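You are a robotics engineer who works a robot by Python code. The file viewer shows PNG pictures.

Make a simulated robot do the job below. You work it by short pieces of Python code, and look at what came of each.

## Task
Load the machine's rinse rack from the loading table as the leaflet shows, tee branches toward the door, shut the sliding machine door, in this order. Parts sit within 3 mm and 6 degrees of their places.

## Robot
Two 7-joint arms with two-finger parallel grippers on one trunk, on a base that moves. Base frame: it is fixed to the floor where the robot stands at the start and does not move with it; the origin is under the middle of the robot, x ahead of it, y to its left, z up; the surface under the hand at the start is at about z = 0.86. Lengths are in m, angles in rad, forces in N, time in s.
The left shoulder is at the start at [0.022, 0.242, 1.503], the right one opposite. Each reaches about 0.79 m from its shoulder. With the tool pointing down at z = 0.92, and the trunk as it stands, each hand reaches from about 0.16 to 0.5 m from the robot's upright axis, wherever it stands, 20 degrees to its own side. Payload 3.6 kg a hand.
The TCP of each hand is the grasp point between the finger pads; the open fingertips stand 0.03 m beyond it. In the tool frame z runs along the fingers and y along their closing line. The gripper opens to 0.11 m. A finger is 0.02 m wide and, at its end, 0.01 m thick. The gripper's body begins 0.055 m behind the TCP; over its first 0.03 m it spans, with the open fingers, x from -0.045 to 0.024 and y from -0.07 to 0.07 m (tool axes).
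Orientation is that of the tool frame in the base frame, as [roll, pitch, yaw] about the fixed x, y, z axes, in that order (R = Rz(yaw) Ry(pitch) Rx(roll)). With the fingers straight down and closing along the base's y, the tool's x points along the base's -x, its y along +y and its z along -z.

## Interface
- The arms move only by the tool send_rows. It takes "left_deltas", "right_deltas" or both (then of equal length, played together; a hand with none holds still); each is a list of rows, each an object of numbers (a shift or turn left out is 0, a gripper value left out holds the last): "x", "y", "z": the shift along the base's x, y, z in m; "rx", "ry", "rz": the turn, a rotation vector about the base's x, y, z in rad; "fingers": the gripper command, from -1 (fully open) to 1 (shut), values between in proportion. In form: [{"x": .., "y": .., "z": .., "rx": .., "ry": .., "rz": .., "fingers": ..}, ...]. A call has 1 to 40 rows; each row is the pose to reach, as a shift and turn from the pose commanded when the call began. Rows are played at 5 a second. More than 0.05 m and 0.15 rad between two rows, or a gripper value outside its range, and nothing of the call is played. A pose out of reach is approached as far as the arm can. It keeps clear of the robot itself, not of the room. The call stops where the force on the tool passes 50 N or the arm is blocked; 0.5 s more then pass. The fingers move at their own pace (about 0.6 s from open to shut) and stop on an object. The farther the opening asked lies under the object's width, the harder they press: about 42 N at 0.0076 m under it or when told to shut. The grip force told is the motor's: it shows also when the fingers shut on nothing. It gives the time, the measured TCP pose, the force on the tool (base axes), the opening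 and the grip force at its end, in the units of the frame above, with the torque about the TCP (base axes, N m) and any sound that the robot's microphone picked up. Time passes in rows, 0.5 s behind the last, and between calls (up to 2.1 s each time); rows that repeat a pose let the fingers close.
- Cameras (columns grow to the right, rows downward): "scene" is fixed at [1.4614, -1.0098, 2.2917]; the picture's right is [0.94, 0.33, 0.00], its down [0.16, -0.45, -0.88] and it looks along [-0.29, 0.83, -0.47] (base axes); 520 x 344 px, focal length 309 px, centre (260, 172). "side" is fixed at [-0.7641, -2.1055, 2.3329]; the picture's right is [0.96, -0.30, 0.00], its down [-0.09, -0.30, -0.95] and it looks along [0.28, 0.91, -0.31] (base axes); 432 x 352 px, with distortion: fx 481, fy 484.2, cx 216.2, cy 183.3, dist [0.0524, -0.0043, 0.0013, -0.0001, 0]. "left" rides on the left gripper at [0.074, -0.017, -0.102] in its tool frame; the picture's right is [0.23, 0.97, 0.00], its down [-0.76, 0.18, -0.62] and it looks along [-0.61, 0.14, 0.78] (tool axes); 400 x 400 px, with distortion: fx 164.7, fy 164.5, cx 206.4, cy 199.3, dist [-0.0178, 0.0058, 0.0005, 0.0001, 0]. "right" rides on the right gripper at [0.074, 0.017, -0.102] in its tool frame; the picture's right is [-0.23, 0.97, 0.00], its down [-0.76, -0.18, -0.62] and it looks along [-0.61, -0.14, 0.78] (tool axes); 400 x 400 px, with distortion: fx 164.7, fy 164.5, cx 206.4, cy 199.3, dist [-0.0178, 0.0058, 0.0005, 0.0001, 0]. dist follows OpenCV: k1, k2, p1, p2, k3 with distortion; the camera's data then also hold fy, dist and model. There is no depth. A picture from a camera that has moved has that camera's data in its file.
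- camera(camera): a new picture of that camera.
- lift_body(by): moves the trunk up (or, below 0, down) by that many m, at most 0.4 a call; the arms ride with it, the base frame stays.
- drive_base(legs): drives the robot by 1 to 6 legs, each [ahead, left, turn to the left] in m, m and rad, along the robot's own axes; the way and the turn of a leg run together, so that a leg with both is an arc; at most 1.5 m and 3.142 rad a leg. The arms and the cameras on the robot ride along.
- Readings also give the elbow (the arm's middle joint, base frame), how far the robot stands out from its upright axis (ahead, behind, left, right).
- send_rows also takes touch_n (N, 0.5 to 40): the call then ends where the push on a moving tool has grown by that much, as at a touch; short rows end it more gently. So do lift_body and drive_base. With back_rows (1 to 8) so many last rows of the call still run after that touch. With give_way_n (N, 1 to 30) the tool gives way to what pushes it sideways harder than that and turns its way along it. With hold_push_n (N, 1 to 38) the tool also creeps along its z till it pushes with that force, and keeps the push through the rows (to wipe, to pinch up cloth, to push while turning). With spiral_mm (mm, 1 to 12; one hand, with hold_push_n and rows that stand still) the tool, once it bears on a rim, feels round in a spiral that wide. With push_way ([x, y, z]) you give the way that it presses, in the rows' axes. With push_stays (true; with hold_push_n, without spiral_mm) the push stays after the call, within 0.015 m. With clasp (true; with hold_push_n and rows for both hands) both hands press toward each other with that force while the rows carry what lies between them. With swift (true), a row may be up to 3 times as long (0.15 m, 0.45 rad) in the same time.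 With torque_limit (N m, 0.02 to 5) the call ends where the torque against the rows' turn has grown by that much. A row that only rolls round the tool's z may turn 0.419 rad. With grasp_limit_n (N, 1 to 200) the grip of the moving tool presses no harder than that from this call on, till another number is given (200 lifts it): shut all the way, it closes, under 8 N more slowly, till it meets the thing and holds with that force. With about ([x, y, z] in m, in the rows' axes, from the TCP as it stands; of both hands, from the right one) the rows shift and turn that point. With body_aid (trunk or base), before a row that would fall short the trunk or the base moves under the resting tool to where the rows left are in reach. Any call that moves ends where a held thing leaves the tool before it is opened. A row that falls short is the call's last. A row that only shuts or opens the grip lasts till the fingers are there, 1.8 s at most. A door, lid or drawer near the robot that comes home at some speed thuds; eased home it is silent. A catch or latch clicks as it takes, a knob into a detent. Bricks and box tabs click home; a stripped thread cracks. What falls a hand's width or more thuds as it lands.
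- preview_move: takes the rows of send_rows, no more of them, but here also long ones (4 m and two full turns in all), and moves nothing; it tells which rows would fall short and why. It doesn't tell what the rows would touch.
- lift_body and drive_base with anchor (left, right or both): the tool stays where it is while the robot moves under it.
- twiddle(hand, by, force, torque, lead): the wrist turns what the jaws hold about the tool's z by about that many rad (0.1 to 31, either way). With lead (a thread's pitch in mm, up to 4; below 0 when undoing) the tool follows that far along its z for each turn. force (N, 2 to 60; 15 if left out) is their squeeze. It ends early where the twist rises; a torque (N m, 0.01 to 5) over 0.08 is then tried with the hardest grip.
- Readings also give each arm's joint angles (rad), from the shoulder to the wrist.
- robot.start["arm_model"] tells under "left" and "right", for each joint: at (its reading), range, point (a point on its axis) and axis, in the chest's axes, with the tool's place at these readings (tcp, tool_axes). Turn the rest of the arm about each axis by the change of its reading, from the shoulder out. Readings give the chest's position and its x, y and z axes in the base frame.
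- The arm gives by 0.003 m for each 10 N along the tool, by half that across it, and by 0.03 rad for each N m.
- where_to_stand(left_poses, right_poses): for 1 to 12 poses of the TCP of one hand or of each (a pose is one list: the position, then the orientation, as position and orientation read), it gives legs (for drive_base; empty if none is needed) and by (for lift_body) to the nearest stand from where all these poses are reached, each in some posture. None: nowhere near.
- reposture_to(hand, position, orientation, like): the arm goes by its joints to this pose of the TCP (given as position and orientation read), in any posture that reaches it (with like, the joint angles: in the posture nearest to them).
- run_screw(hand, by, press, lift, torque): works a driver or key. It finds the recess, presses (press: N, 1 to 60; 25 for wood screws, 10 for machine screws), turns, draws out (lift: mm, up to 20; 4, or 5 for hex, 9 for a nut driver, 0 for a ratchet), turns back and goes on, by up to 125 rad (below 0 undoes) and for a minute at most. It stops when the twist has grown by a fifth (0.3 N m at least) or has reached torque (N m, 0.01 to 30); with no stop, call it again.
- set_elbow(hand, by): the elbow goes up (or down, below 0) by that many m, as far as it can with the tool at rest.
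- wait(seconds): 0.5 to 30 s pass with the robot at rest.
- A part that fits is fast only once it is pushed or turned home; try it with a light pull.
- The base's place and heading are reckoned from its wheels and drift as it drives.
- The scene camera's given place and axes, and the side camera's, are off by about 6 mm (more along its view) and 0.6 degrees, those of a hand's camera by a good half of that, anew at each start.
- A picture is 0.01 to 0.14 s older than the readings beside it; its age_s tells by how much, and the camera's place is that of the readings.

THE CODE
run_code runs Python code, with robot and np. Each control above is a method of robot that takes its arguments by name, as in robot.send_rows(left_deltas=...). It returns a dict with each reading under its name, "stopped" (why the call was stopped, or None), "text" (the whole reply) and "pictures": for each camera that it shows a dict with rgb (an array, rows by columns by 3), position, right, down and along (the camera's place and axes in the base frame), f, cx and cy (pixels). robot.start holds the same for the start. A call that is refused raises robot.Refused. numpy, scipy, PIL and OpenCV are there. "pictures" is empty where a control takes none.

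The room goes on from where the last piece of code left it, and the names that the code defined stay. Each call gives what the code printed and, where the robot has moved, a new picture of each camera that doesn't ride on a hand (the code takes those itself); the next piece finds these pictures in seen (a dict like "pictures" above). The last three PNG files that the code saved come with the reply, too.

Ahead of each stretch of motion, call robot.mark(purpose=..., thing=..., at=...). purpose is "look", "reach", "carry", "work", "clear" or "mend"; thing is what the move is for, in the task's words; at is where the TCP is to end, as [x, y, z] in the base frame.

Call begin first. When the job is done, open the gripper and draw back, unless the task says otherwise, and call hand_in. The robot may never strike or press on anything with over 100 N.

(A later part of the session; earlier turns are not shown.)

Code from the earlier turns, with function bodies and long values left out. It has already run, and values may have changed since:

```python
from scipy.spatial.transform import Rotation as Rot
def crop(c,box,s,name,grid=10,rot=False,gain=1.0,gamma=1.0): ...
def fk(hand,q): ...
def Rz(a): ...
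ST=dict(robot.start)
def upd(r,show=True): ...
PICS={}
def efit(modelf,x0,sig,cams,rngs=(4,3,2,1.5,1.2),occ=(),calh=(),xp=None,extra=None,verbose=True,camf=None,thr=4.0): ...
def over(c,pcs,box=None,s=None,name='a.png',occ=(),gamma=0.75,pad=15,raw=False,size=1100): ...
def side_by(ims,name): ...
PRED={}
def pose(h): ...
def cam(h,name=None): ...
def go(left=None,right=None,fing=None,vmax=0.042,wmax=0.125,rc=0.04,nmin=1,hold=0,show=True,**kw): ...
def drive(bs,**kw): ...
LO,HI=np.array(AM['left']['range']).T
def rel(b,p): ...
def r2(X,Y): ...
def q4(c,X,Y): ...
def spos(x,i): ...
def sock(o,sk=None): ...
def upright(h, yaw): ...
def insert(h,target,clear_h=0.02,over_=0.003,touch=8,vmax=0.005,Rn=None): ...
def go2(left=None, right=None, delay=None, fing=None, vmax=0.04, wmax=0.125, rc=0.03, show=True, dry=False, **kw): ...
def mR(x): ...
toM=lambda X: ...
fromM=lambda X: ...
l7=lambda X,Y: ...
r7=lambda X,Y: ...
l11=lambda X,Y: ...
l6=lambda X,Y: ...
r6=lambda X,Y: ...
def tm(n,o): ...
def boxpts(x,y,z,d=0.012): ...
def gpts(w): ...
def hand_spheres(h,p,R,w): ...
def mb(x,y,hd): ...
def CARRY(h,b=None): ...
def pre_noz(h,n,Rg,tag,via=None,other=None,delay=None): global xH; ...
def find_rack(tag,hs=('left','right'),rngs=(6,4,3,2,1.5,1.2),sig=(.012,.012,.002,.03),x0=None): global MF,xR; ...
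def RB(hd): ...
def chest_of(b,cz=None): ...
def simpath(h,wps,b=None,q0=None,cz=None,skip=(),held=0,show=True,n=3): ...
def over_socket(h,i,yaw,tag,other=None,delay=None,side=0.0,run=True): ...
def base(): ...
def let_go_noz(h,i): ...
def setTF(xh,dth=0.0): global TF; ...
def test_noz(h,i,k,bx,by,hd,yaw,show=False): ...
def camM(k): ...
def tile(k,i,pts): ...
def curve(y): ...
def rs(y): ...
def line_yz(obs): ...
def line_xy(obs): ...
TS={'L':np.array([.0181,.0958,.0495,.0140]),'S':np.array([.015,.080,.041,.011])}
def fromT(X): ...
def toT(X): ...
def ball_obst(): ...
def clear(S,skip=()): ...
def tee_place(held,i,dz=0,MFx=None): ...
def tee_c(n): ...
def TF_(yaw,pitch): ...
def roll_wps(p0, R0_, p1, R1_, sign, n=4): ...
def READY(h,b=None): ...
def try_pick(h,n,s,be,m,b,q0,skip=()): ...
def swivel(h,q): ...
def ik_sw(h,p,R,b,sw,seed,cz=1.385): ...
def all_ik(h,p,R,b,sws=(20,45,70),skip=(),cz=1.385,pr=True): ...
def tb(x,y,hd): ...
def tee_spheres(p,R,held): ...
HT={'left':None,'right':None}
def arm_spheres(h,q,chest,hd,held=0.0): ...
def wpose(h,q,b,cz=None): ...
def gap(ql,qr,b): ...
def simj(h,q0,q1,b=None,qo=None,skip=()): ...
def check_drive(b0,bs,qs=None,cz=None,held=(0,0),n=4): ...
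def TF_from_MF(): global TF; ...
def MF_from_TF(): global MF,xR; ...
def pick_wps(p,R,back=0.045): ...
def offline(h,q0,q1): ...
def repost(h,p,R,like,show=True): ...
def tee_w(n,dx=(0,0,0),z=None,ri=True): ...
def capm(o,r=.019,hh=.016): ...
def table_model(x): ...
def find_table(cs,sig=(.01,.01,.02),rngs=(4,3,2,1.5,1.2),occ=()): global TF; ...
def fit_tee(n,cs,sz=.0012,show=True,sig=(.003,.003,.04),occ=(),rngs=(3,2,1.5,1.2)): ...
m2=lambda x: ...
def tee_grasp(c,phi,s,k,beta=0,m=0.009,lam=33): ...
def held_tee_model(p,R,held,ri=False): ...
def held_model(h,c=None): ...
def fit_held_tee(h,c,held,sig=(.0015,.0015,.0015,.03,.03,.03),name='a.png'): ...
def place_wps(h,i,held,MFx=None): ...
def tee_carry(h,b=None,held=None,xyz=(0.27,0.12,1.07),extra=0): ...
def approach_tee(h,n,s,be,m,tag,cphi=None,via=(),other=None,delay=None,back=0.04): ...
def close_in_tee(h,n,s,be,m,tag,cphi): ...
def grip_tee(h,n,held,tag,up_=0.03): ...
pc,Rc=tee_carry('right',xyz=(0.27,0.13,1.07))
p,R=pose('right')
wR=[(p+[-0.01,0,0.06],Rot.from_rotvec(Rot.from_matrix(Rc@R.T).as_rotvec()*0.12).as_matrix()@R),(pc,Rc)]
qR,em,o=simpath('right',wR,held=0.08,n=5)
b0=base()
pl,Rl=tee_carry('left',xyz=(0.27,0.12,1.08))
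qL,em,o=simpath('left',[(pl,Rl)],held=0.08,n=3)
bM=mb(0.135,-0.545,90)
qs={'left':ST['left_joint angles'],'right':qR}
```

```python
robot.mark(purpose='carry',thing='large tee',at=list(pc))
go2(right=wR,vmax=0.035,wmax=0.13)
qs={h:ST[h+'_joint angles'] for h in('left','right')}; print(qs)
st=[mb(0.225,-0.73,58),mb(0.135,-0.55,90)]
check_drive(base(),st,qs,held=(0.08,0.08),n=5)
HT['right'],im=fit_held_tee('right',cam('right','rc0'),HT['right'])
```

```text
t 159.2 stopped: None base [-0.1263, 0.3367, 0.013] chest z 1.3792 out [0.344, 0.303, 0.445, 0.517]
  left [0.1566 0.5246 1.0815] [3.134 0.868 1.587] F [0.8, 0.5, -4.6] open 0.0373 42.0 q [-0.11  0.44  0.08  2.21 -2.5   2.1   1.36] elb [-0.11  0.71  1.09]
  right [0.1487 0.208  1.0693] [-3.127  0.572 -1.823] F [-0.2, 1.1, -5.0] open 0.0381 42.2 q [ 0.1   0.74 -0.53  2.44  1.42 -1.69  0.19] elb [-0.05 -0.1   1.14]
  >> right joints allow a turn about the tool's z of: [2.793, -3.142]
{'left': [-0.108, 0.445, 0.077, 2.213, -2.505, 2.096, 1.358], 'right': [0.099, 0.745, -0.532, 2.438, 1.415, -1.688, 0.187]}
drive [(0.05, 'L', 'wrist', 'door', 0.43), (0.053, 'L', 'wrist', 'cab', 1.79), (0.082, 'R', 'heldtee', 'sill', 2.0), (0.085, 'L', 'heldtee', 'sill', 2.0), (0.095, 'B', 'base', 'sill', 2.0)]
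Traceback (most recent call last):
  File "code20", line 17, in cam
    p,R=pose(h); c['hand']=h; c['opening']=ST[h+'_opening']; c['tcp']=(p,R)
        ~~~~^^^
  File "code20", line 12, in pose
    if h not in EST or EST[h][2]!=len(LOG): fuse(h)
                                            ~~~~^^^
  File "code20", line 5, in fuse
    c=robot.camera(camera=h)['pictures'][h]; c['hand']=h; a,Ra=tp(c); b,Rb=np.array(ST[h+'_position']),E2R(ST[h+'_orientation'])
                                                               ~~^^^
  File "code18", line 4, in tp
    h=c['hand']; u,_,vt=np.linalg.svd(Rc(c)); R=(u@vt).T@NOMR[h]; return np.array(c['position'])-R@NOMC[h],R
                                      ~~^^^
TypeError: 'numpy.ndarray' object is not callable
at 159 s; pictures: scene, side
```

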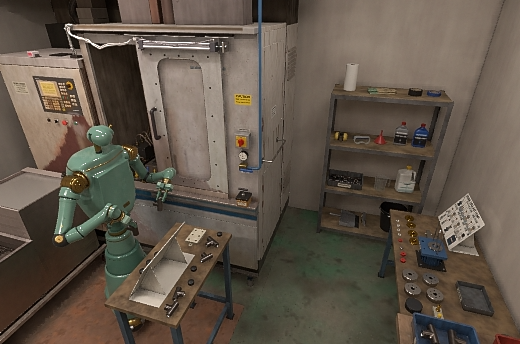

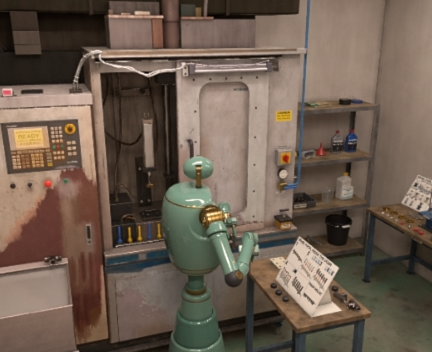

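```python
import linecache,re
defs={}
for k,v in list(linecache.cache.items()):
    if k.startswith('code') and len(v)>2:
        for l in v[2]:
            m=re.match(r'def (\w+)\(',l)
            if m: defs.setdefault(m.group(1),[]).append((k,l))
            m=re.match(r'(\w+)\s*=\s*lambda',l)
            if m: defs.setdefault(m.group(1),[]).append((k,l))
bad=[n for n in defs if not callable(globals().get(n))]
for n in bad: print(n,defs[n])
print(sorted(defs))
```

```text
Rc [('code2', "def Rc(c): return np.array([c['right'],c['down'],c['along']],float)\n")]
m [('code29', 'm=lambda x:tee_flat(*x[:6],z=x[6])\n')]
['CARRY', 'Dd', 'E2R', 'K', 'MF_from_TF', 'R2E', 'RB', 'READY', 'Rc', 'Rx', 'Ry', 'Rz', 'TD', 'TF_', 'TF_from_MF', 'all_ik', 'along', 'approach_tee', 'arm_spheres', 'ball_obst', 'base', 'basis', 'bdist', 'body_spheres', 'boxpts', 'brief', 'cam', 'camM', 'camf', 'capm', 'cc', 'centroid', 'check_drive', 'chest_of', 'circ', 'clear', 'close_in_tee', 'crop', 'curve', 'd3', 'dc', 'dr', 'draw', 'drive', 'efit', 'f', 'find_rack', 'find_table', 'finger_lines', 'fit_held_noz', 'fit_held_tee', 'fit_tee', 'fk', 'fkJ', 'fkw', 'fres', 'fromM', 'fromT', 'fuse', 'fv', 'gap', 'gmask', 'go', 'go2', 'gpts', 'grip', 'grip_tee', 'hand_spheres', 'held_model', 'held_tee_model', 'hidden', 'hm', 'hpos', 'ik', 'ik_sw', 'ikstep', 'insert', 'l1', 'l1c', 'l2', 'l6', 'l7', 'la', 'leg_to', 'let_go_noz', 'line_xy', 'line_yz', 'm', 'm2', 'mH', 'mN', 'mN2', 'mR', 'match', 'mb', 'mkpath', 'model_pts', 'mrest', 'noz', 'noz_tcp', 'offline', 'onp', 'over', 'over_socket', 'pick_noz', 'pick_wps', 'piece_pts', 'pj', 'place_wps', 'pose', 'pre_noz', 'prev', 'prof', 'proj', 'q4', 'r2', 'ray', 'rb', 'rel', 'repost', 'roll_wps', 'rows_for', 'rs', 's3', 'sa', 'sb', 'send', 'setTF', 'side_by', 'simj', 'simpath',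 'sock', 'spos', 'swivel', 'table_model', 'tb', 'tee', 'tee_c', 'tee_carry', 'tee_flat', 'tee_grasp', 'tee_place', 'tee_spheres', 'tee_w', 'test_noz', 'tile', 'tilt', 'tm', 'toM', 'toT', 'tool2w', 'toolcam', 'tp', 'tri', 'try_pick', 'unit', 'up', 'upd', 'upright', 'wpose']
at 159 s; pictures: none, as the robot has not moved
```

```python
def Rc(c): return np.array([c['right'],c['down'],c['along']],float)
PROT={n:globals()[n] for n in defs if callable(globals().get(n)) and n not in('f','m','m2','l1','l2','l6','l7','la','q4','r2','s3','sa','sb','d3')}
def chk():
    b_=[n for n in PROT if not callable(globals().get(n))]
    for n in b_: globals()[n]=PROT[n]
    if b_: print('restored',b_)
HT['right'],im=fit_held_tee('right',cam('right','rc0'),HT['right'])
robot.mark(purpose='carry',thing='large tees',at=list(rel(st[-1],(0.28,0.185,1.08))))
r=drive(st)
find_rack('tA')
```

```text
fit n,med px [(175, 0.32)]
in hand shift mm [ 0.4869 -0.1535  0.3256] turn deg [-0.21  0.82 -0.6 ] sd [0.21 0.3  0.21]
t 164.1 stopped: None base [-0.3397, 0.4008, 1.57] chest z 1.3788 out [0.345, 0.3, 0.445, 0.518]
  left [-0.5295  0.6922  1.0799] [ 3.135  0.87  -3.14 ] F [-0.2, 0.3, -4.6] open 0.0373 42.3 q [-0.11  0.44  0.08  2.21 -2.5   2.1   1.36] elb [-0.72  0.42  1.09]
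  right [-0.2136  0.6786  1.0696] [-3.135  0.569 -0.27 ] F [-0.1, 1.0, -5.5] open 0.0381 41.7 q [ 0.1   0.75 -0.53  2.44  1.43 -1.69  0.19] elb [0.1  0.47 1.14]
fit n,med px [(837, 0.38), (275, 0.59)]
rack [-0.4912  0.9433  0.9297  0.0287] moved [ 7.0173  0.8918  3.4968 -6.3305]
at 164 s; pictures: scene, side, a.png
```

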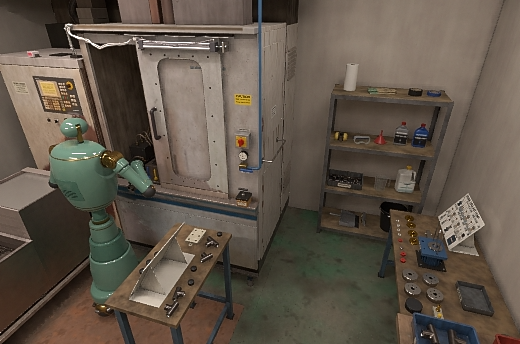

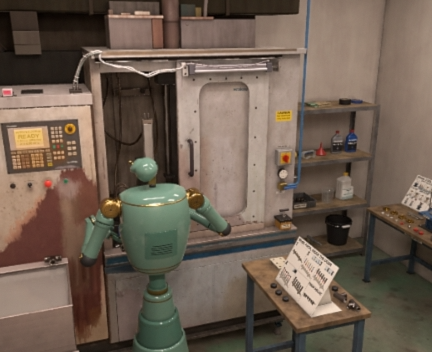

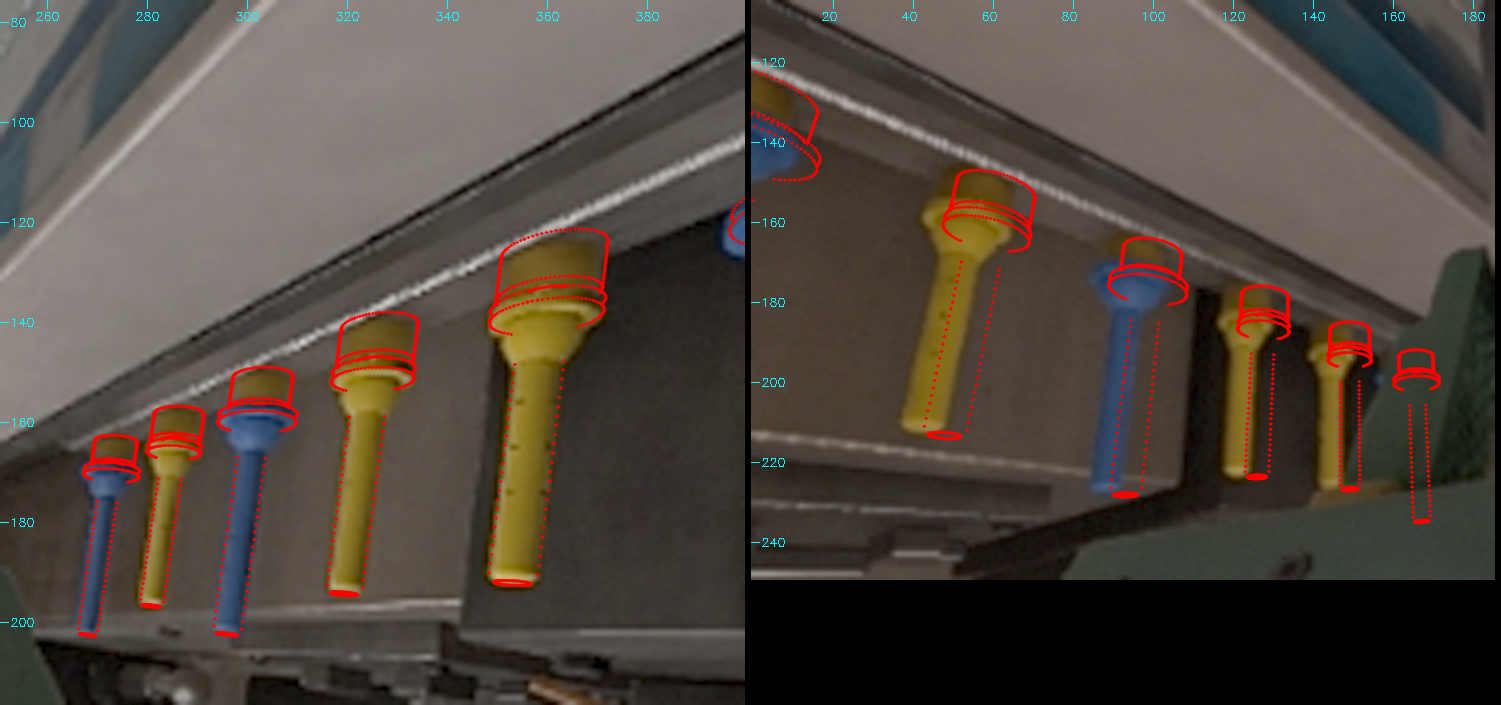

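```python
cl,cr=PICS['tAl'],PICS['tAr']
occ=held_model('left')+held_model('right')
for dx in(-.012,0,.012):
  for dy in(-.012,0,.012):
    x,sd=efit(mR,np.array([-0.495+dx,0.943+dy,0.9265,0.033]),(.012,.012,.003,.03),[cl,cr],rngs=(6,4,3,2,1.5,1.2),occ=occ); print(dx,dy,x)
```

```text
fit n,med px [(687, 0.54), (234, 0.74)]
-0.012 -0.012 [-0.5092  0.9153  0.9321  0.0946]
fit n,med px [(487, 0.48), (302, 0.61)]
-0.012 0 [-0.5107  0.9424  0.932   0.0205]
fit n,med px [(431, 0.61), (290, 0.55)]
-0.012 0.012 [-0.516   0.953   0.9283  0.001 ]
fit n,med px [(619, 0.55), (246, 0.63)]
0 -0.012 [-0.4955  0.9143  0.9321  0.1007]
fit n,med px [(844, 0.35), (271, 0.58)]
0 0 [-0.4886  0.9473  0.9292  0.0196]
fit n,med px [(594, 0.55), (497, 0.37)]
0 0.012 [-0.4882  0.9574  0.9254  0.0157]
fit n,med px [(627, 0.54), (316, 0.67)]
0.012 -0.012 [-0.4817  0.9237  0.9316  0.0699]
fit n,med px [(856, 0.37), (478, 0.5)]
0.012 0 [-0.4853  0.9522  0.9279  0.0088]
fit n,med px [(856, 0.38), (478, 0.5)]
0.012 0.012 [-0.4853  0.9522  0.928   0.0087]
at 164 s; pictures: none, as the robot has not moved
```

```python
xR,sd=efit(mR,np.array([-0.4853,0.9522,0.9275,0.01]),(.012,.012,.002,.03),[cl,cr],rngs=(4,3,2,1.5,1.2),occ=occ); MF=xR.copy(); print(xR,sd)
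side_by([over(c,mR(xR),name=None,size=750,occ=occ,gamma=.6) for c in (cl,cr)],'a.png')
print(toM(np.r_[base()[:2],0]), toM(pose('left')[0]), toM(pose('right')[0]))
w=place_wps('left',3,HT['left']); print([toM(a).round(3) for a,_ in w])
simpath('left',w,n=6)
go2(left=w[:2],dry=True)
```

```text
fit n,med px [(857, 0.38), (478, 0.5)]
[-0.4853  0.9522  0.928   0.0086] [0.0001 0.0002 0.0001 0.0011]
[ 0.1356 -0.5427 -0.928 ] [-0.0462 -0.2605  0.1522] [ 0.269  -0.2757  0.1421]
[array([ 0.189, -0.131,  0.233]), array([ 0.189, -0.001,  0.228]), array([ 0.189, -0.001,  0.168]), array([ 0.189, -0.001,  0.108])]
left q [ 0.93 -0.11 -0.62  0.8  -2.7   1.59  1.6 ] err 0.0 lim 0.04 elb [-0.53  0.69  1.2 ] [(-0.025, 'heldtee', 'noz4', 0.9), (0.007, 'wrist', 'cab', 0.2), (0.009, 'body', 'hose', 1.0), (0.02, 'fore', 'jambL', 0.75), (0.024, 'fing', 'blk3', 1.0), (0.027, 'body', 'plate', 1.0)]
13 rows; arm gap (np.float64(0.078), 7) every row is in reach
at 164 s; pictures: scene, side, a.png
```

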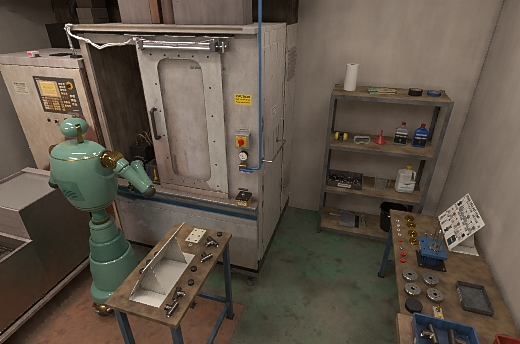

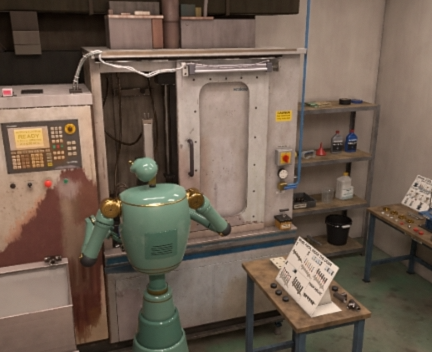

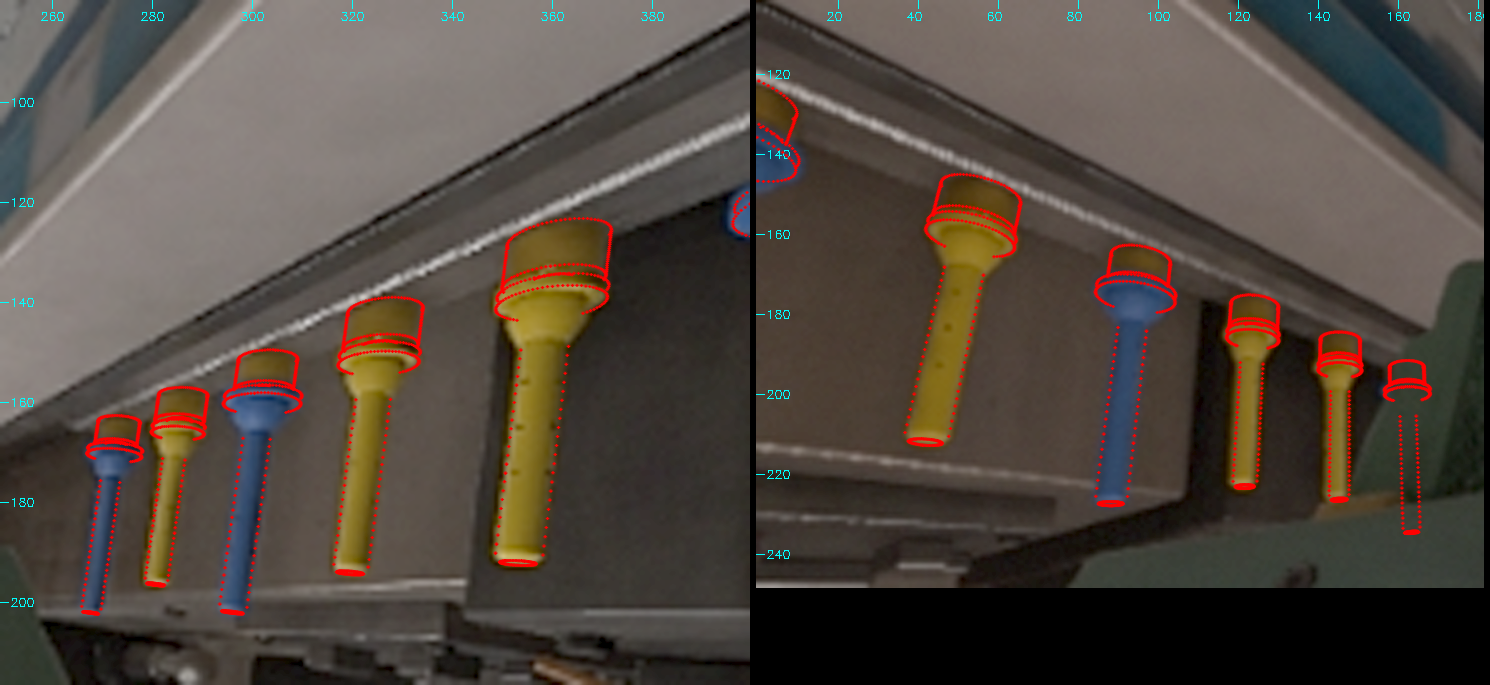

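```python
chk()
w=place_wps('left',3,HT['left']); Rw=w[0][1]; p,R=pose('left')
Rh=Rot.from_rotvec(Rot.from_matrix(Rw@R.T).as_rotvec()*0.6).as_matrix()@R
w1=[(fromM([0.12,-0.225,0.225]),Rh),(fromM([0.189,-0.085,0.232]),Rw)]
simpath('left',w1,n=5); simpath('left',w1+w[1:],n=5)
go2(left=w1,dry=True)
```

```text
left q [ 0.87  0.05 -0.7   1.54 -2.83  2.03  1.89] err 0.0 lim 0.03 elb [-0.58  0.68  1.18] [(0.034, 'wrist', 'cab', 0.21), (0.045, 'fore', 'jambL', 1.0), (0.065, 'heldtee', 'noz4', 1.0), (0.075, 'fore', 'wallL', 1.0), (0.079, 'heldtee', 'sill', 0.07)]
left q [ 0.92 -0.13 -0.58  0.8  -2.75  1.61  1.58] err 0.0 lim 0.03 elb [-0.53  0.69  1.2 ] [(-0.025, 'heldtee', 'noz4', 0.9), (0.009, 'body', 'hose', 1.0), (0.023, 'fore', 'jambL', 0.76), (0.024, 'fing', 'blk3', 1.0), (0.027, 'body', 'plate', 1.0)]
11 rows; arm gap (np.float64(0.072), 6) every row is in reach
at 164 s; pictures: scene, side
```

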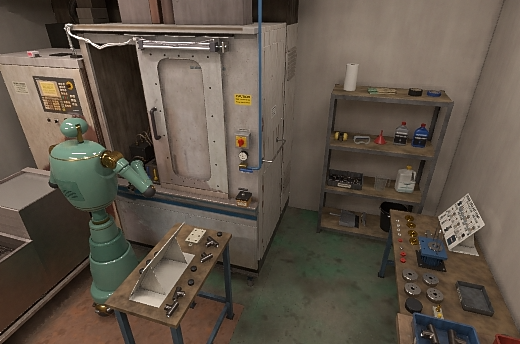

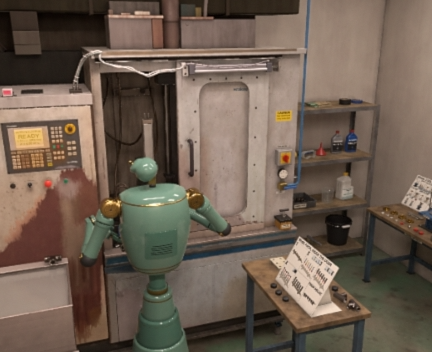

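```python
robot.mark(purpose='carry',thing='large tee',at=list(w[-1][0]))
go2(left=w1,vmax=0.036,rc=0.03)
c=cam('left','tA1'); HT['left'],im1=fit_held_tee('left',c,HT['left'],name=None)
occ=held_model('left')+held_model('right')
x,sd=efit(mR,xR,(.004,.004,.001,.01),[c],rngs=(4,3,2,1.5,1.2),occ=occ); print(x,(x-MF)*1000,sd*1000)
side_by([im1,over(c,mR(x),name=None,size=750,occ=occ,gamma=.6)],'a.png'); crop(c,(0,0,400,400),2,'b.png',gamma=.6)
simpath('left',w[1:],n=5)
```

```text
t 167.0 stopped: None base [-0.3395, 0.4006, 1.57] chest z 1.3799 out [0.523, 0.301, 0.345, 0.519]
  left [-0.2946  0.8695  1.1628] [ 3.135  0.58  -3.122] F [-0.6, 0.5, -3.7] open 0.0373 42.6 q [ 1.01  0.18 -0.92  1.54 -2.51  1.78  2.1 ] elb [-0.62  0.7   1.22]
  right [-0.2117  0.6786  1.0723] [-3.135  0.569 -0.27 ] F [-0.4, 0.9, -5.1] open 0.0381 42.1 q [ 0.11  0.75 -0.53  2.44  1.44 -1.7   0.2 ] elb [0.1  0.47 1.14]
  >> left joints allow a turn about the tool's z of: [5.411, -1.047]
fit n,med px [(116, 0.28)]
in hand shift mm [-0.1365  0.0116  0.1058] turn deg [-0.37 -0.04 -0.41] sd [0.31 0.21 0.34]
fit n,med px [(441, 0.26)]
[-0.4835  0.9539  0.9274  0.0089] [ 1.7544  1.7435 -0.5103  0.3124] [0.1305 0.3348 0.261  1.1398]
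left q [ 1.01 -0.04 -0.87  0.79 -2.41  1.46  1.69] err 0.0 lim 0.36 elb [-0.55  0.7   1.22] [(-0.025, 'heldtee', 'noz4', 0.56), (0.008, 'fore', 'jambL', 0.33), (0.009, 'body', 'hose', 1.0), (0.017, 'fore', 'cab', 0.11), (0.024, 'fing', 'blk3', 1.0)]
at 167 s; pictures: scene, side, a.png, b.png
```

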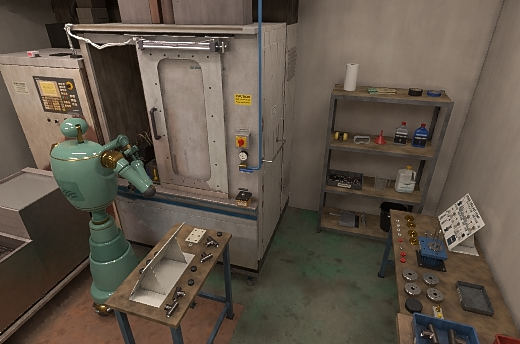

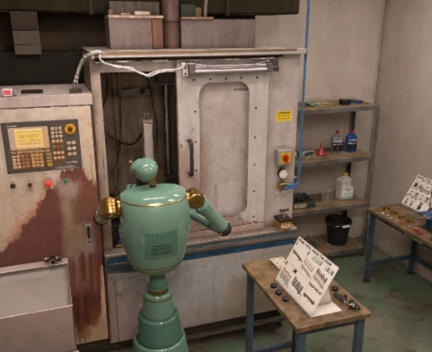

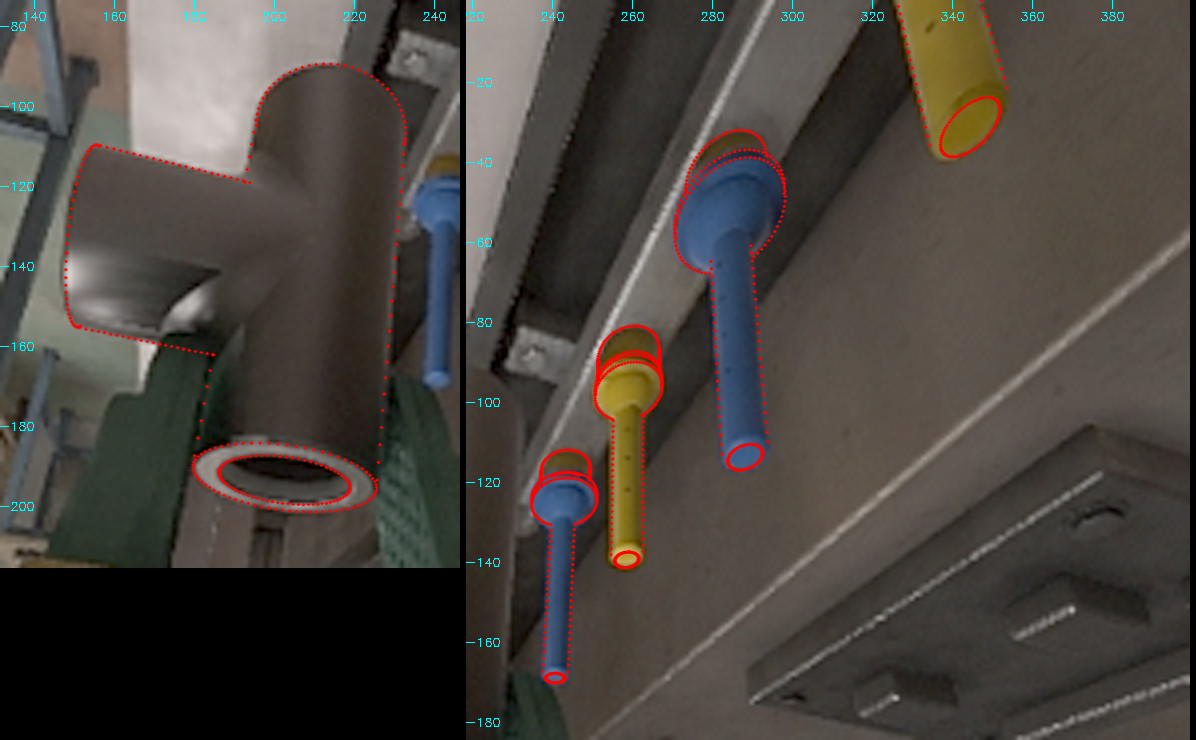

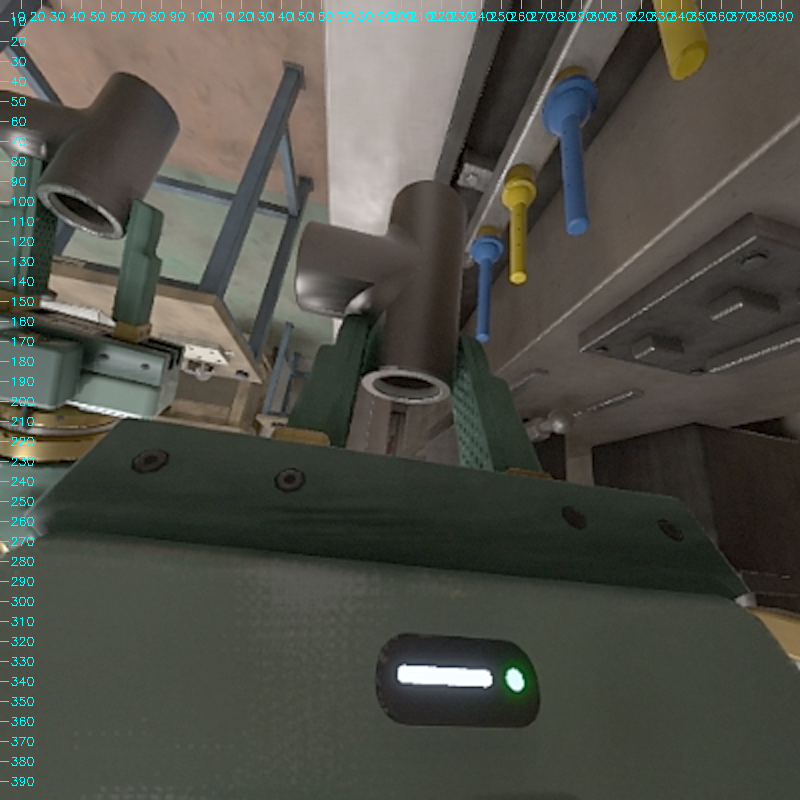

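```python
xR=x; MF=x.copy()
w=place_wps('left',3,HT['left'])
b=base(); qL=np.array(ST['left_joint angles']); qR=np.array(ST['right_joint angles'])
for sh in(0,0.03,0.05):
    bb=b+np.r_[Rz(MF[3])@[sh,0,0]][[0,1,2]]
    print('shift',sh); simpath('left',w[1:],b=bb,q0=qL,n=5); simpath('right',place_wps('right',0,HT['right']),b=bb,q0=qR,n=6)
```

```text
shift 0
left q [ 1.02 -0.06 -0.87  0.74 -2.4   1.46  1.67] err 0.0 lim 0.35 elb [-0.54  0.7   1.22] [(-0.025, 'heldtee', 'noz4', 0.56), (0.008, 'body', 'hose', 1.0), (0.008, 'fore', 'jambL', 0.33), (0.017, 'fore', 'cab', 0.11), (0.024, 'fing', 'blk3', 1.0)]
right q [ 0.97 -0.25 -0.76  0.69  1.2  -1.31 -0.36] err 0.0001 lim 0.1 elb [-0.2   0.69  1.22] [(-0.025, 'heldtee', 'noz1', 0.9), (0.006, 'body', 'hose', 1.0), (0.008, 'fing', 'blk1', 1.0), (0.037, 'heldtee', 'sill', 1.0), (0.044, 'heldtee', 'jambL', 0.75), (0.082, 'heldtee', 'wallL', 0.65)]
shift 0.03
left q [ 0.99  0.03 -0.87  0.85 -2.39  1.5   1.66] err 0.0 lim 0.38 elb [-0.54  0.7   1.21] [(-0.023, 'heldtee', 'noz4', 0.56), (0.008, 'body', 'hose', 1.0), (0.013, 'fore', 'jambL', 0.44), (0.024, 'fing', 'blk3', 1.0), (0.025, 'upper', 'cab', 0.33)]
right q [ 1.07 -0.37 -0.8   0.44  1.24 -1.18 -0.45] err 0.0001 lim 0.03 elb [-0.2   0.69  1.25] [(-0.025, 'heldtee', 'noz1', 0.9), (0.006, 'body', 'hose', 1.0), (0.008, 'fing', 'blk1', 1.0), (0.037, 'heldtee', 'sill', 1.0), (0.044, 'heldtee', 'jambL', 0.76), (0.082, 'heldtee', 'wallL', 0.67)]
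shift 0.05
left q [ 0.98  0.09 -0.86  0.9  -2.38  1.52  1.65] err 0.0 lim 0.38 elb [-0.54  0.7   1.21] [(-0.023, 'heldtee', 'noz4', 1.0), (0.008, 'body', 'hose', 1.0), (0.016, 'fore', 'jambL', 0.56), (0.024, 'fing', 'blk3', 1.0), (0.026, 'body', 'plate', 1.0)]
right q [ 1.23 -0.37 -1.57  0.37  1.96 -0.96 -0.47] err 0.0074 lim 0.03 elb [-0.19  0.7   1.28] [(-0.024, 'heldtee', 'noz1', 0.91), (0.01, 'fing', 'blk1', 0.95), (0.012, 'body', 'hose', 1.0), (0.035, 'heldtee', 'sill', 1.0), (0.044, 'heldtee', 'jambL', 0.77), (0.081, 'heldtee', 'wallL', 0.68)]
at 167 s; pictures: none, as the robot has not moved
```

```python
print('now swivel',swivel('left',qL), LO, HI)
cz=ST['chest position'][2]
for nm,(p_,R_) in(('now',pose('left')),('hover',w[1]),('seat',w[3])):
    for sw in(10,20,30,40,50,60):
        q_,e,es=ik_sw('left',p_,R_,b,sw,qL,cz); ch=chest_of(b,cz)
        cl_=[c_ for c_ in clear(arm_spheres('left',q_,ch,b[2])) if c_[2] in('fore','upper','wrist')][:3]
        print(nm,sw,q_.round(2),round(e,3),toM(ch+RB(b[2])@fk('left',q_)[2][3]).round(3),cl_)
```

```text
now swivel 47.026285471259406 [-1.1519 -0.4014 -2.5656  0.0349 -2.8623 -2.8623 -3.002 ] [2.9671 2.5656 2.5656 2.5133 2.8623 2.8623 3.002 ]
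now 10 [ 0.86  0.03 -0.66  1.53 -2.86  2.06  1.85] 0.033 [-0.094 -0.272  0.256] [(0.046, 'jambL', 'fore'), (0.052, 'cab', 'fore'), (0.077, 'wallL', 'fore')]
now 20 [ 0.86  0.03 -0.67  1.53 -2.86  2.06  1.85] 0.016 [-0.095 -0.272  0.257] [(0.046, 'jambL', 'fore'), (0.051, 'cab', 'fore'), (0.077, 'wallL', 'fore')]
now 30 [ 0.87  0.04 -0.68  1.53 -2.85  2.06  1.86] 0.0 [-0.096 -0.271  0.258] [(0.046, 'jambL', 'fore'), (0.05, 'cab', 'fore'), (0.077, 'wallL', 'fore')]
now 40 [ 0.95  0.12 -0.81  1.53 -2.65  1.9   2.01] 0.0 [-0.12  -0.258  0.276] [(0.031, 'cab', 'fore'), (0.036, 'jambL', 'fore'), (0.065, 'wallL', 'fore')]
now 50 [ 1.04  0.2  -0.96  1.53 -2.45  1.74  2.13] 0.0 [-0.14  -0.246  0.299] [(0.015, 'cab', 'fore'), (0.027, 'jambL', 'fore'), (0.055, 'wallL', 'fore')]
now 60 [ 1.14  0.26 -1.11  1.53 -2.27  1.58  2.24] 0.0 [-0.156 -0.236  0.325] [(0.002, 'cab', 'fore'), (0.02, 'jambL', 'fore'), (0.046, 'wallL', 'fore')]
hover 10 [ 1.04 -0.11 -0.53  0.99 -2.86  1.93  1.6 ] 0.024 [-0.053 -0.244  0.309] [(0.028, 'jambL', 'fore'), (0.051, 'cab', 'upper'), (0.058, 'wallL', 'fore')]
hover 20 [ 1.04 -0.11 -0.54  1.   -2.86  1.94  1.61] 0.006 [-0.054 -0.244  0.309] [(0.028, 'jambL', 'fore'), (0.051, 'cab', 'upper'), (0.058, 'wallL', 'fore')]
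hover 30 [ 1.07 -0.07 -0.64  1.   -2.73  1.87  1.67] 0.0 [-0.065 -0.239  0.314] [(0.023, 'jambL', 'fore'), (0.041, 'cab', 'upper'), (0.052, 'wallL', 'fore')]
hover 40 [ 1.13 -0.01 -0.79  1.   -2.54  1.77  1.76] 0.0 [-0.08  -0.232  0.326] [(0.013, 'jambL', 'fore'), (0.027, 'cab', 'upper'), (0.043, 'wallL', 'fore')]
hover 50 [ 1.19  0.05 -0.95  1.   -2.34  1.66  1.84] 0.0 [-0.093 -0.225  0.34 ] [(0.005, 'jambL', 'fore'), (0.015, 'cab', 'upper'), (0.035, 'wallL', 'fore')]
hover 60 [ 1.26  0.09 -1.11  1.   -2.15  1.55  1.9 ] 0.0 [-0.104 -0.22   0.357] [(-0.002, 'jambL', 'fore'), (0.006, 'cab', 'fore'), (0.028, 'wallL', 'fore')]
seat 10 [ 0.93 -0.18 -0.45  0.73 -2.86  1.64  1.49] 0.012 [-0.034 -0.265  0.28 ] [(0.041, 'jambL', 'fore'), (0.068, 'blk2', 'wrist'), (0.072, 'wallL', 'fore')]
seat 20 [ 0.94 -0.15 -0.53  0.74 -2.78  1.61  1.53] 0.0 [-0.04  -0.263  0.281] [(0.038, 'jambL', 'fore'), (0.068, 'wallL', 'fore'), (0.069, 'blk2', 'wrist')]
seat 30 [ 0.97 -0.1  -0.69  0.74 -2.6   1.54  1.6 ] 0.0 [-0.052 -0.256  0.287] [(0.032, 'jambL', 'fore'), (0.061, 'cab', 'fore'), (0.062, 'wallL', 'fore')]
seat 40 [ 1.01 -0.06 -0.85  0.74 -2.42  1.47  1.66] 0.0 [-0.062 -0.25   0.294] [(0.026, 'jambL', 'fore'), (0.051, 'cab', 'upper'), (0.056, 'wallL', 'fore')]
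seat 50 [ 1.06 -0.02 -1.01  0.74 -2.24  1.39  1.71] 0.0 [-0.071 -0.244  0.304] [(0.021, 'jambL', 'fore'), (0.041, 'cab', 'upper'), (0.051, 'wallL', 'fore')]
seat 60 [ 1.12  0.   -1.17  0.74 -2.06  1.31  1.76] 0.0 [-0.077 -0.237  0.315] [(0.016, 'jambL', 'fore'), (0.033, 'cab', 'upper'), (0.046, 'wallL', 'fore')]
at 167 s; pictures: none, as the robot has not moved
```

```python
PRED.clear(); r=upd(robot.set_elbow(hand='left',by=-0.035))
q_=np.array(ST['left_joint angles']); print(swivel('left',q_))
w=place_wps('left',3,HT['left']); q2,em,o=simpath('left',w[1:2],n=4)
if o[0][0]>0.005 and min(d for d,a,k,u in o if a in('fore','upper'))>0.015:
    go2(left=w[1:2],vmax=0.025)
    q_=np.array(ST['left_joint angles']); print(swivel('left',q_),clear(arm_spheres('left',q_,chest_of(base(),None),base()[2]))[:4])
    c=cam('left','tA2'); HT['left'],im1=fit_held_tee('left',c,HT['left'],name=None); occ=held_model('left')+held_model('right')
    x,sd=efit(mR,xR,(.002,.002,.001,.005),[c],rngs=(3,2,1.5,1.2),occ=occ); print(x,(x-MF)*1000,sd*1000)
    side_by([im1,over(c,mR(x),name=None,size=750,occ=occ,gamma=.6)],'a.png'); crop(c,(0,0,400,400),2,'b.png',gamma=.6)
```

```text
t 167.9 stopped: None base [-0.3395, 0.4007, 1.57] chest z 1.3809 out [0.523, 0.301, 0.31, 0.519]
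  left [-0.2947  0.8696  1.1625] [ 3.135  0.58  -3.119] F [-0.4, 0.0, -5.0] open 0.0373 41.8 q [ 0.88  0.05 -0.7   1.53 -2.82  2.02  1.89] elb [-0.58  0.68  1.19]
  right [-0.2118  0.6786  1.0723] [-3.135  0.569 -0.27 ] F [0.2, -0.9, -3.4] open 0.0381 41.7 q [ 0.11  0.75 -0.53  2.44  1.43 -1.69  0.19] elb [0.1  0.48 1.14]
31.822298972374202
left q [ 1.07 -0.06 -0.64  1.01 -2.74  1.88  1.67] err 0.0 lim 0.06 elb [-0.55  0.71  1.24] [(0.003, 'heldtee', 'noz4', 1.0), (0.022, 'fore', 'jambL', 1.0), (0.04, 'upper', 'cab', 1.0), (0.051, 'heldtee', 'blk3', 1.0)]
at 168 s; pictures: scene, side
```

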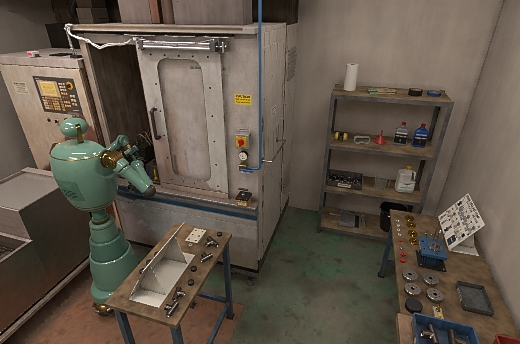

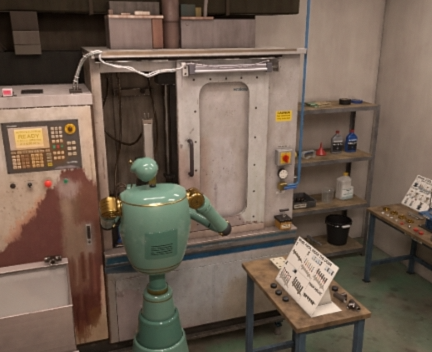

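```python
def hover_fit(h,tag,sig=(.002,.002,.001,.005)):
    global xR,MF
    q_=np.array(ST[h+'_joint angles']); print('swivel',round(swivel(h,q_)),[c_ for c_ in clear(arm_spheres(h,q_,chest_of(base(),None),base()[2])) if 'noz' not in c_[1]][:4])
    c=cam(h,tag); HT[h],im1=fit_held_tee(h,c,HT[h],name=None); occ=held_model('left')+held_model('right')
    x,sd=efit(mR,xR,sig,[c],rngs=(3,2,1.5,1.2),occ=occ); print(x,(x-MF)*1000,sd*1000); xR=x; MF=x.copy()
    side_by([im1,over(c,mR(x),name=None,size=750,occ=occ,gamma=.6)],'a.png'); crop(c,(0,0,400,400),2,'b.png',gamma=.6)
go2(left=w[1:2],vmax=0.025)
hover_fit('left','tA2')
```

```text
t 169.9 stopped: None base [-0.3395, 0.4006, 1.57] chest z 1.3809 out [0.609, 0.301, 0.308, 0.519]
  left [-0.2947  0.9553  1.1561] [ 3.135  0.578 -3.128] F [-0.1, 0.1, -4.1] open 0.0373 41.6 q [ 1.14  0.01 -0.83  1.   -2.49  1.74  1.78] elb [-0.56  0.72  1.26]
  right [-0.2116  0.6787  1.0722] [-3.137  0.57  -0.268] F [0.3, -0.1, -5.1] open 0.0381 42.3 q [ 0.11  0.75 -0.53  2.44  1.43 -1.69  0.2 ] elb [0.1  0.48 1.14]
  >> left joints allow a turn about the tool's z of: [4.887, -1.396]
swivel 42 [(0.01, 'jambL', 'fore'), (0.022, 'cab', 'upper'), (0.04, 'wallL', 'fore'), (0.049, 'blk3', 'heldtee')]
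fit n,med px [(115, 0.25)]
in hand shift mm [-0.2344 -0.2702  0.4186] turn deg [0.59 0.08 0.33] sd [0.31 0.23 0.32]
fit n,med px [(141, 0.34)]
[-0.4832  0.9543  0.9262  0.0118] [ 0.2882  0.3233 -1.2435  2.9331] [0.33   0.6199 0.735  2.8263]
at 170 s; pictures: scene, side, a.png, b.png
```

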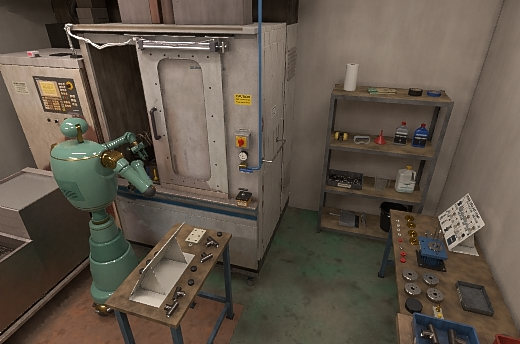

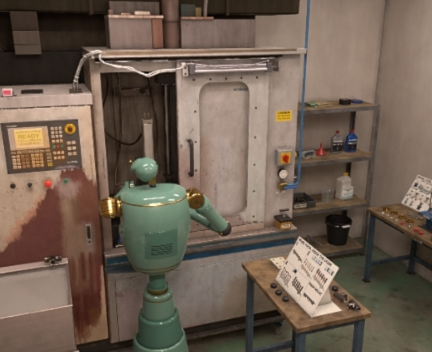

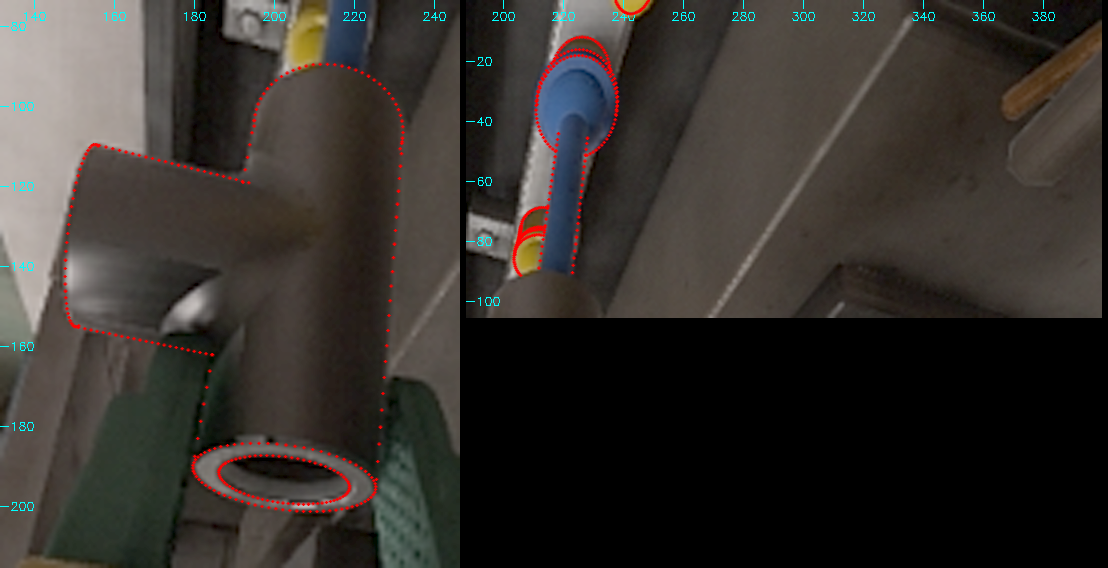

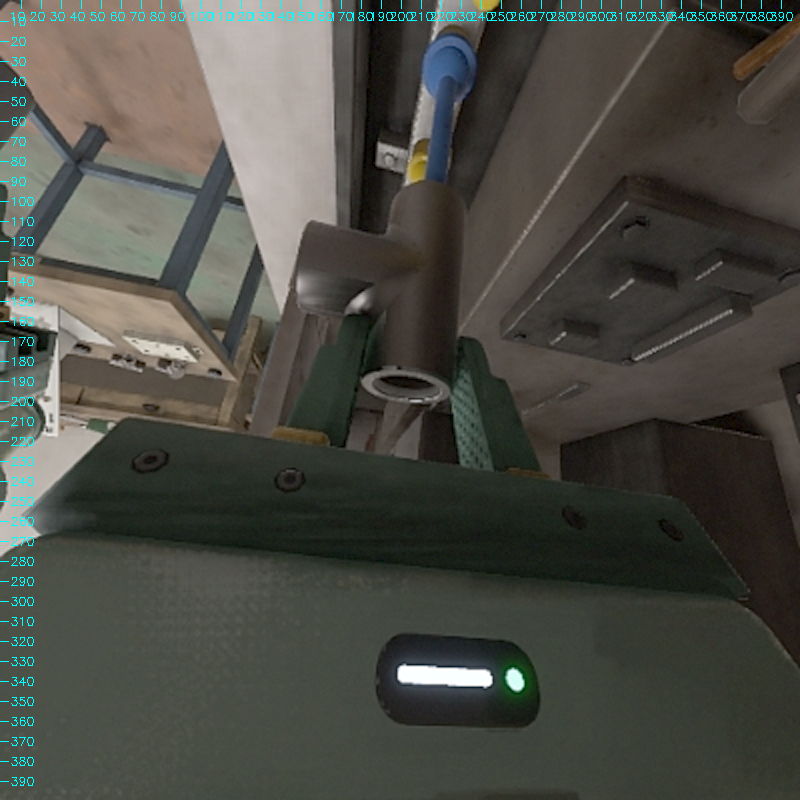

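```python
def seat_tee(h,i,touch=7,over_=0.004):
    t,R=tee_place(HT[h],i); p,R0=pose(h); print('offset mm',(p-t)*1000,'turn deg',np.degrees(Rot.from_matrix(R@R0.T).as_rotvec()).round(2))
    robot.mark(purpose='carry',thing=('large' if HT[h][3]=='L' else 'small')+' tee',at=list(t))
    up_=p[2]-t[2]
    r=go(**{h:[(t+[0,0,up_-0.012],R),(t-[0,0,over_],R)]},vmax=0.008,rc=0.004,touch_n=touch)
    p,R=pose(h); o,u,bd,k=HT[h]; bot=p+R@(o+u*TS[k][1]/2)
    print('tee bottom vs socket top mm',(Rz(-MF[3])@(bot-spos(MF,i)))*1000,'axis',R@u,'moment',r[h+'_moment']); print(r['text'][:300]); return r
r=seat_tee('left',3)
c=cam('left','tA3'); crop(c,(120,0,320,200),4,'b.png',gamma=.6)
```

```text
offset mm [  0.2522  -1.0368 120.4433] turn deg [ 0.26 -0.25  0.78]
t 175.4 stopped: None base [-0.3395, 0.4007, 1.57] chest z 1.3788 out [0.608, 0.301, 0.304, 0.519]
  left [-0.2952  0.9562  1.0335] [ 3.127  0.584 -3.117] F [1.2, 0.1, 1.3] open 0.0373 41.3 q [ 1.   -0.05 -0.85  0.77 -2.42  1.45  1.69] elb [-0.55  0.7   1.22]
  right [-0.2116  0.6784  1.0724] [-3.134  0.571 -0.268] F [0.6, 0.3, -5.3] open 0.0381 42.1 q [ 0.11  0.75 -0.53  2.44  1.44 -1.7   0.2 ] elb [0.1  0.48 1.14]
  >> left joints allow a turn about the tool's z of: [4.712, -1.396]
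tee bottom vs socket top mm [ 0.2753 -0.0473  6.6023] axis [ 0.003   0.0032 -1.    ] moment [0.13, 0.03, 0.0]
clock: 175.4
left_position: [-0.2952, 0.9562, 1.0335]
left_orientation: [3.127, 0.584, -3.117]
left_ft_force: [1.2, 0.1, 1.3]
left_moment: [0.13, 0.03, 0.0]
left_opening: 0.0373
left_grip_force: 41.3
left_joint angles: [1.004, -0.052, -0.85, 0.766, -2.424, 1.449, 1.686]
left_elbow: [-0.548, 0.7012,
at 175 s; pictures: scene, side, b.png
```

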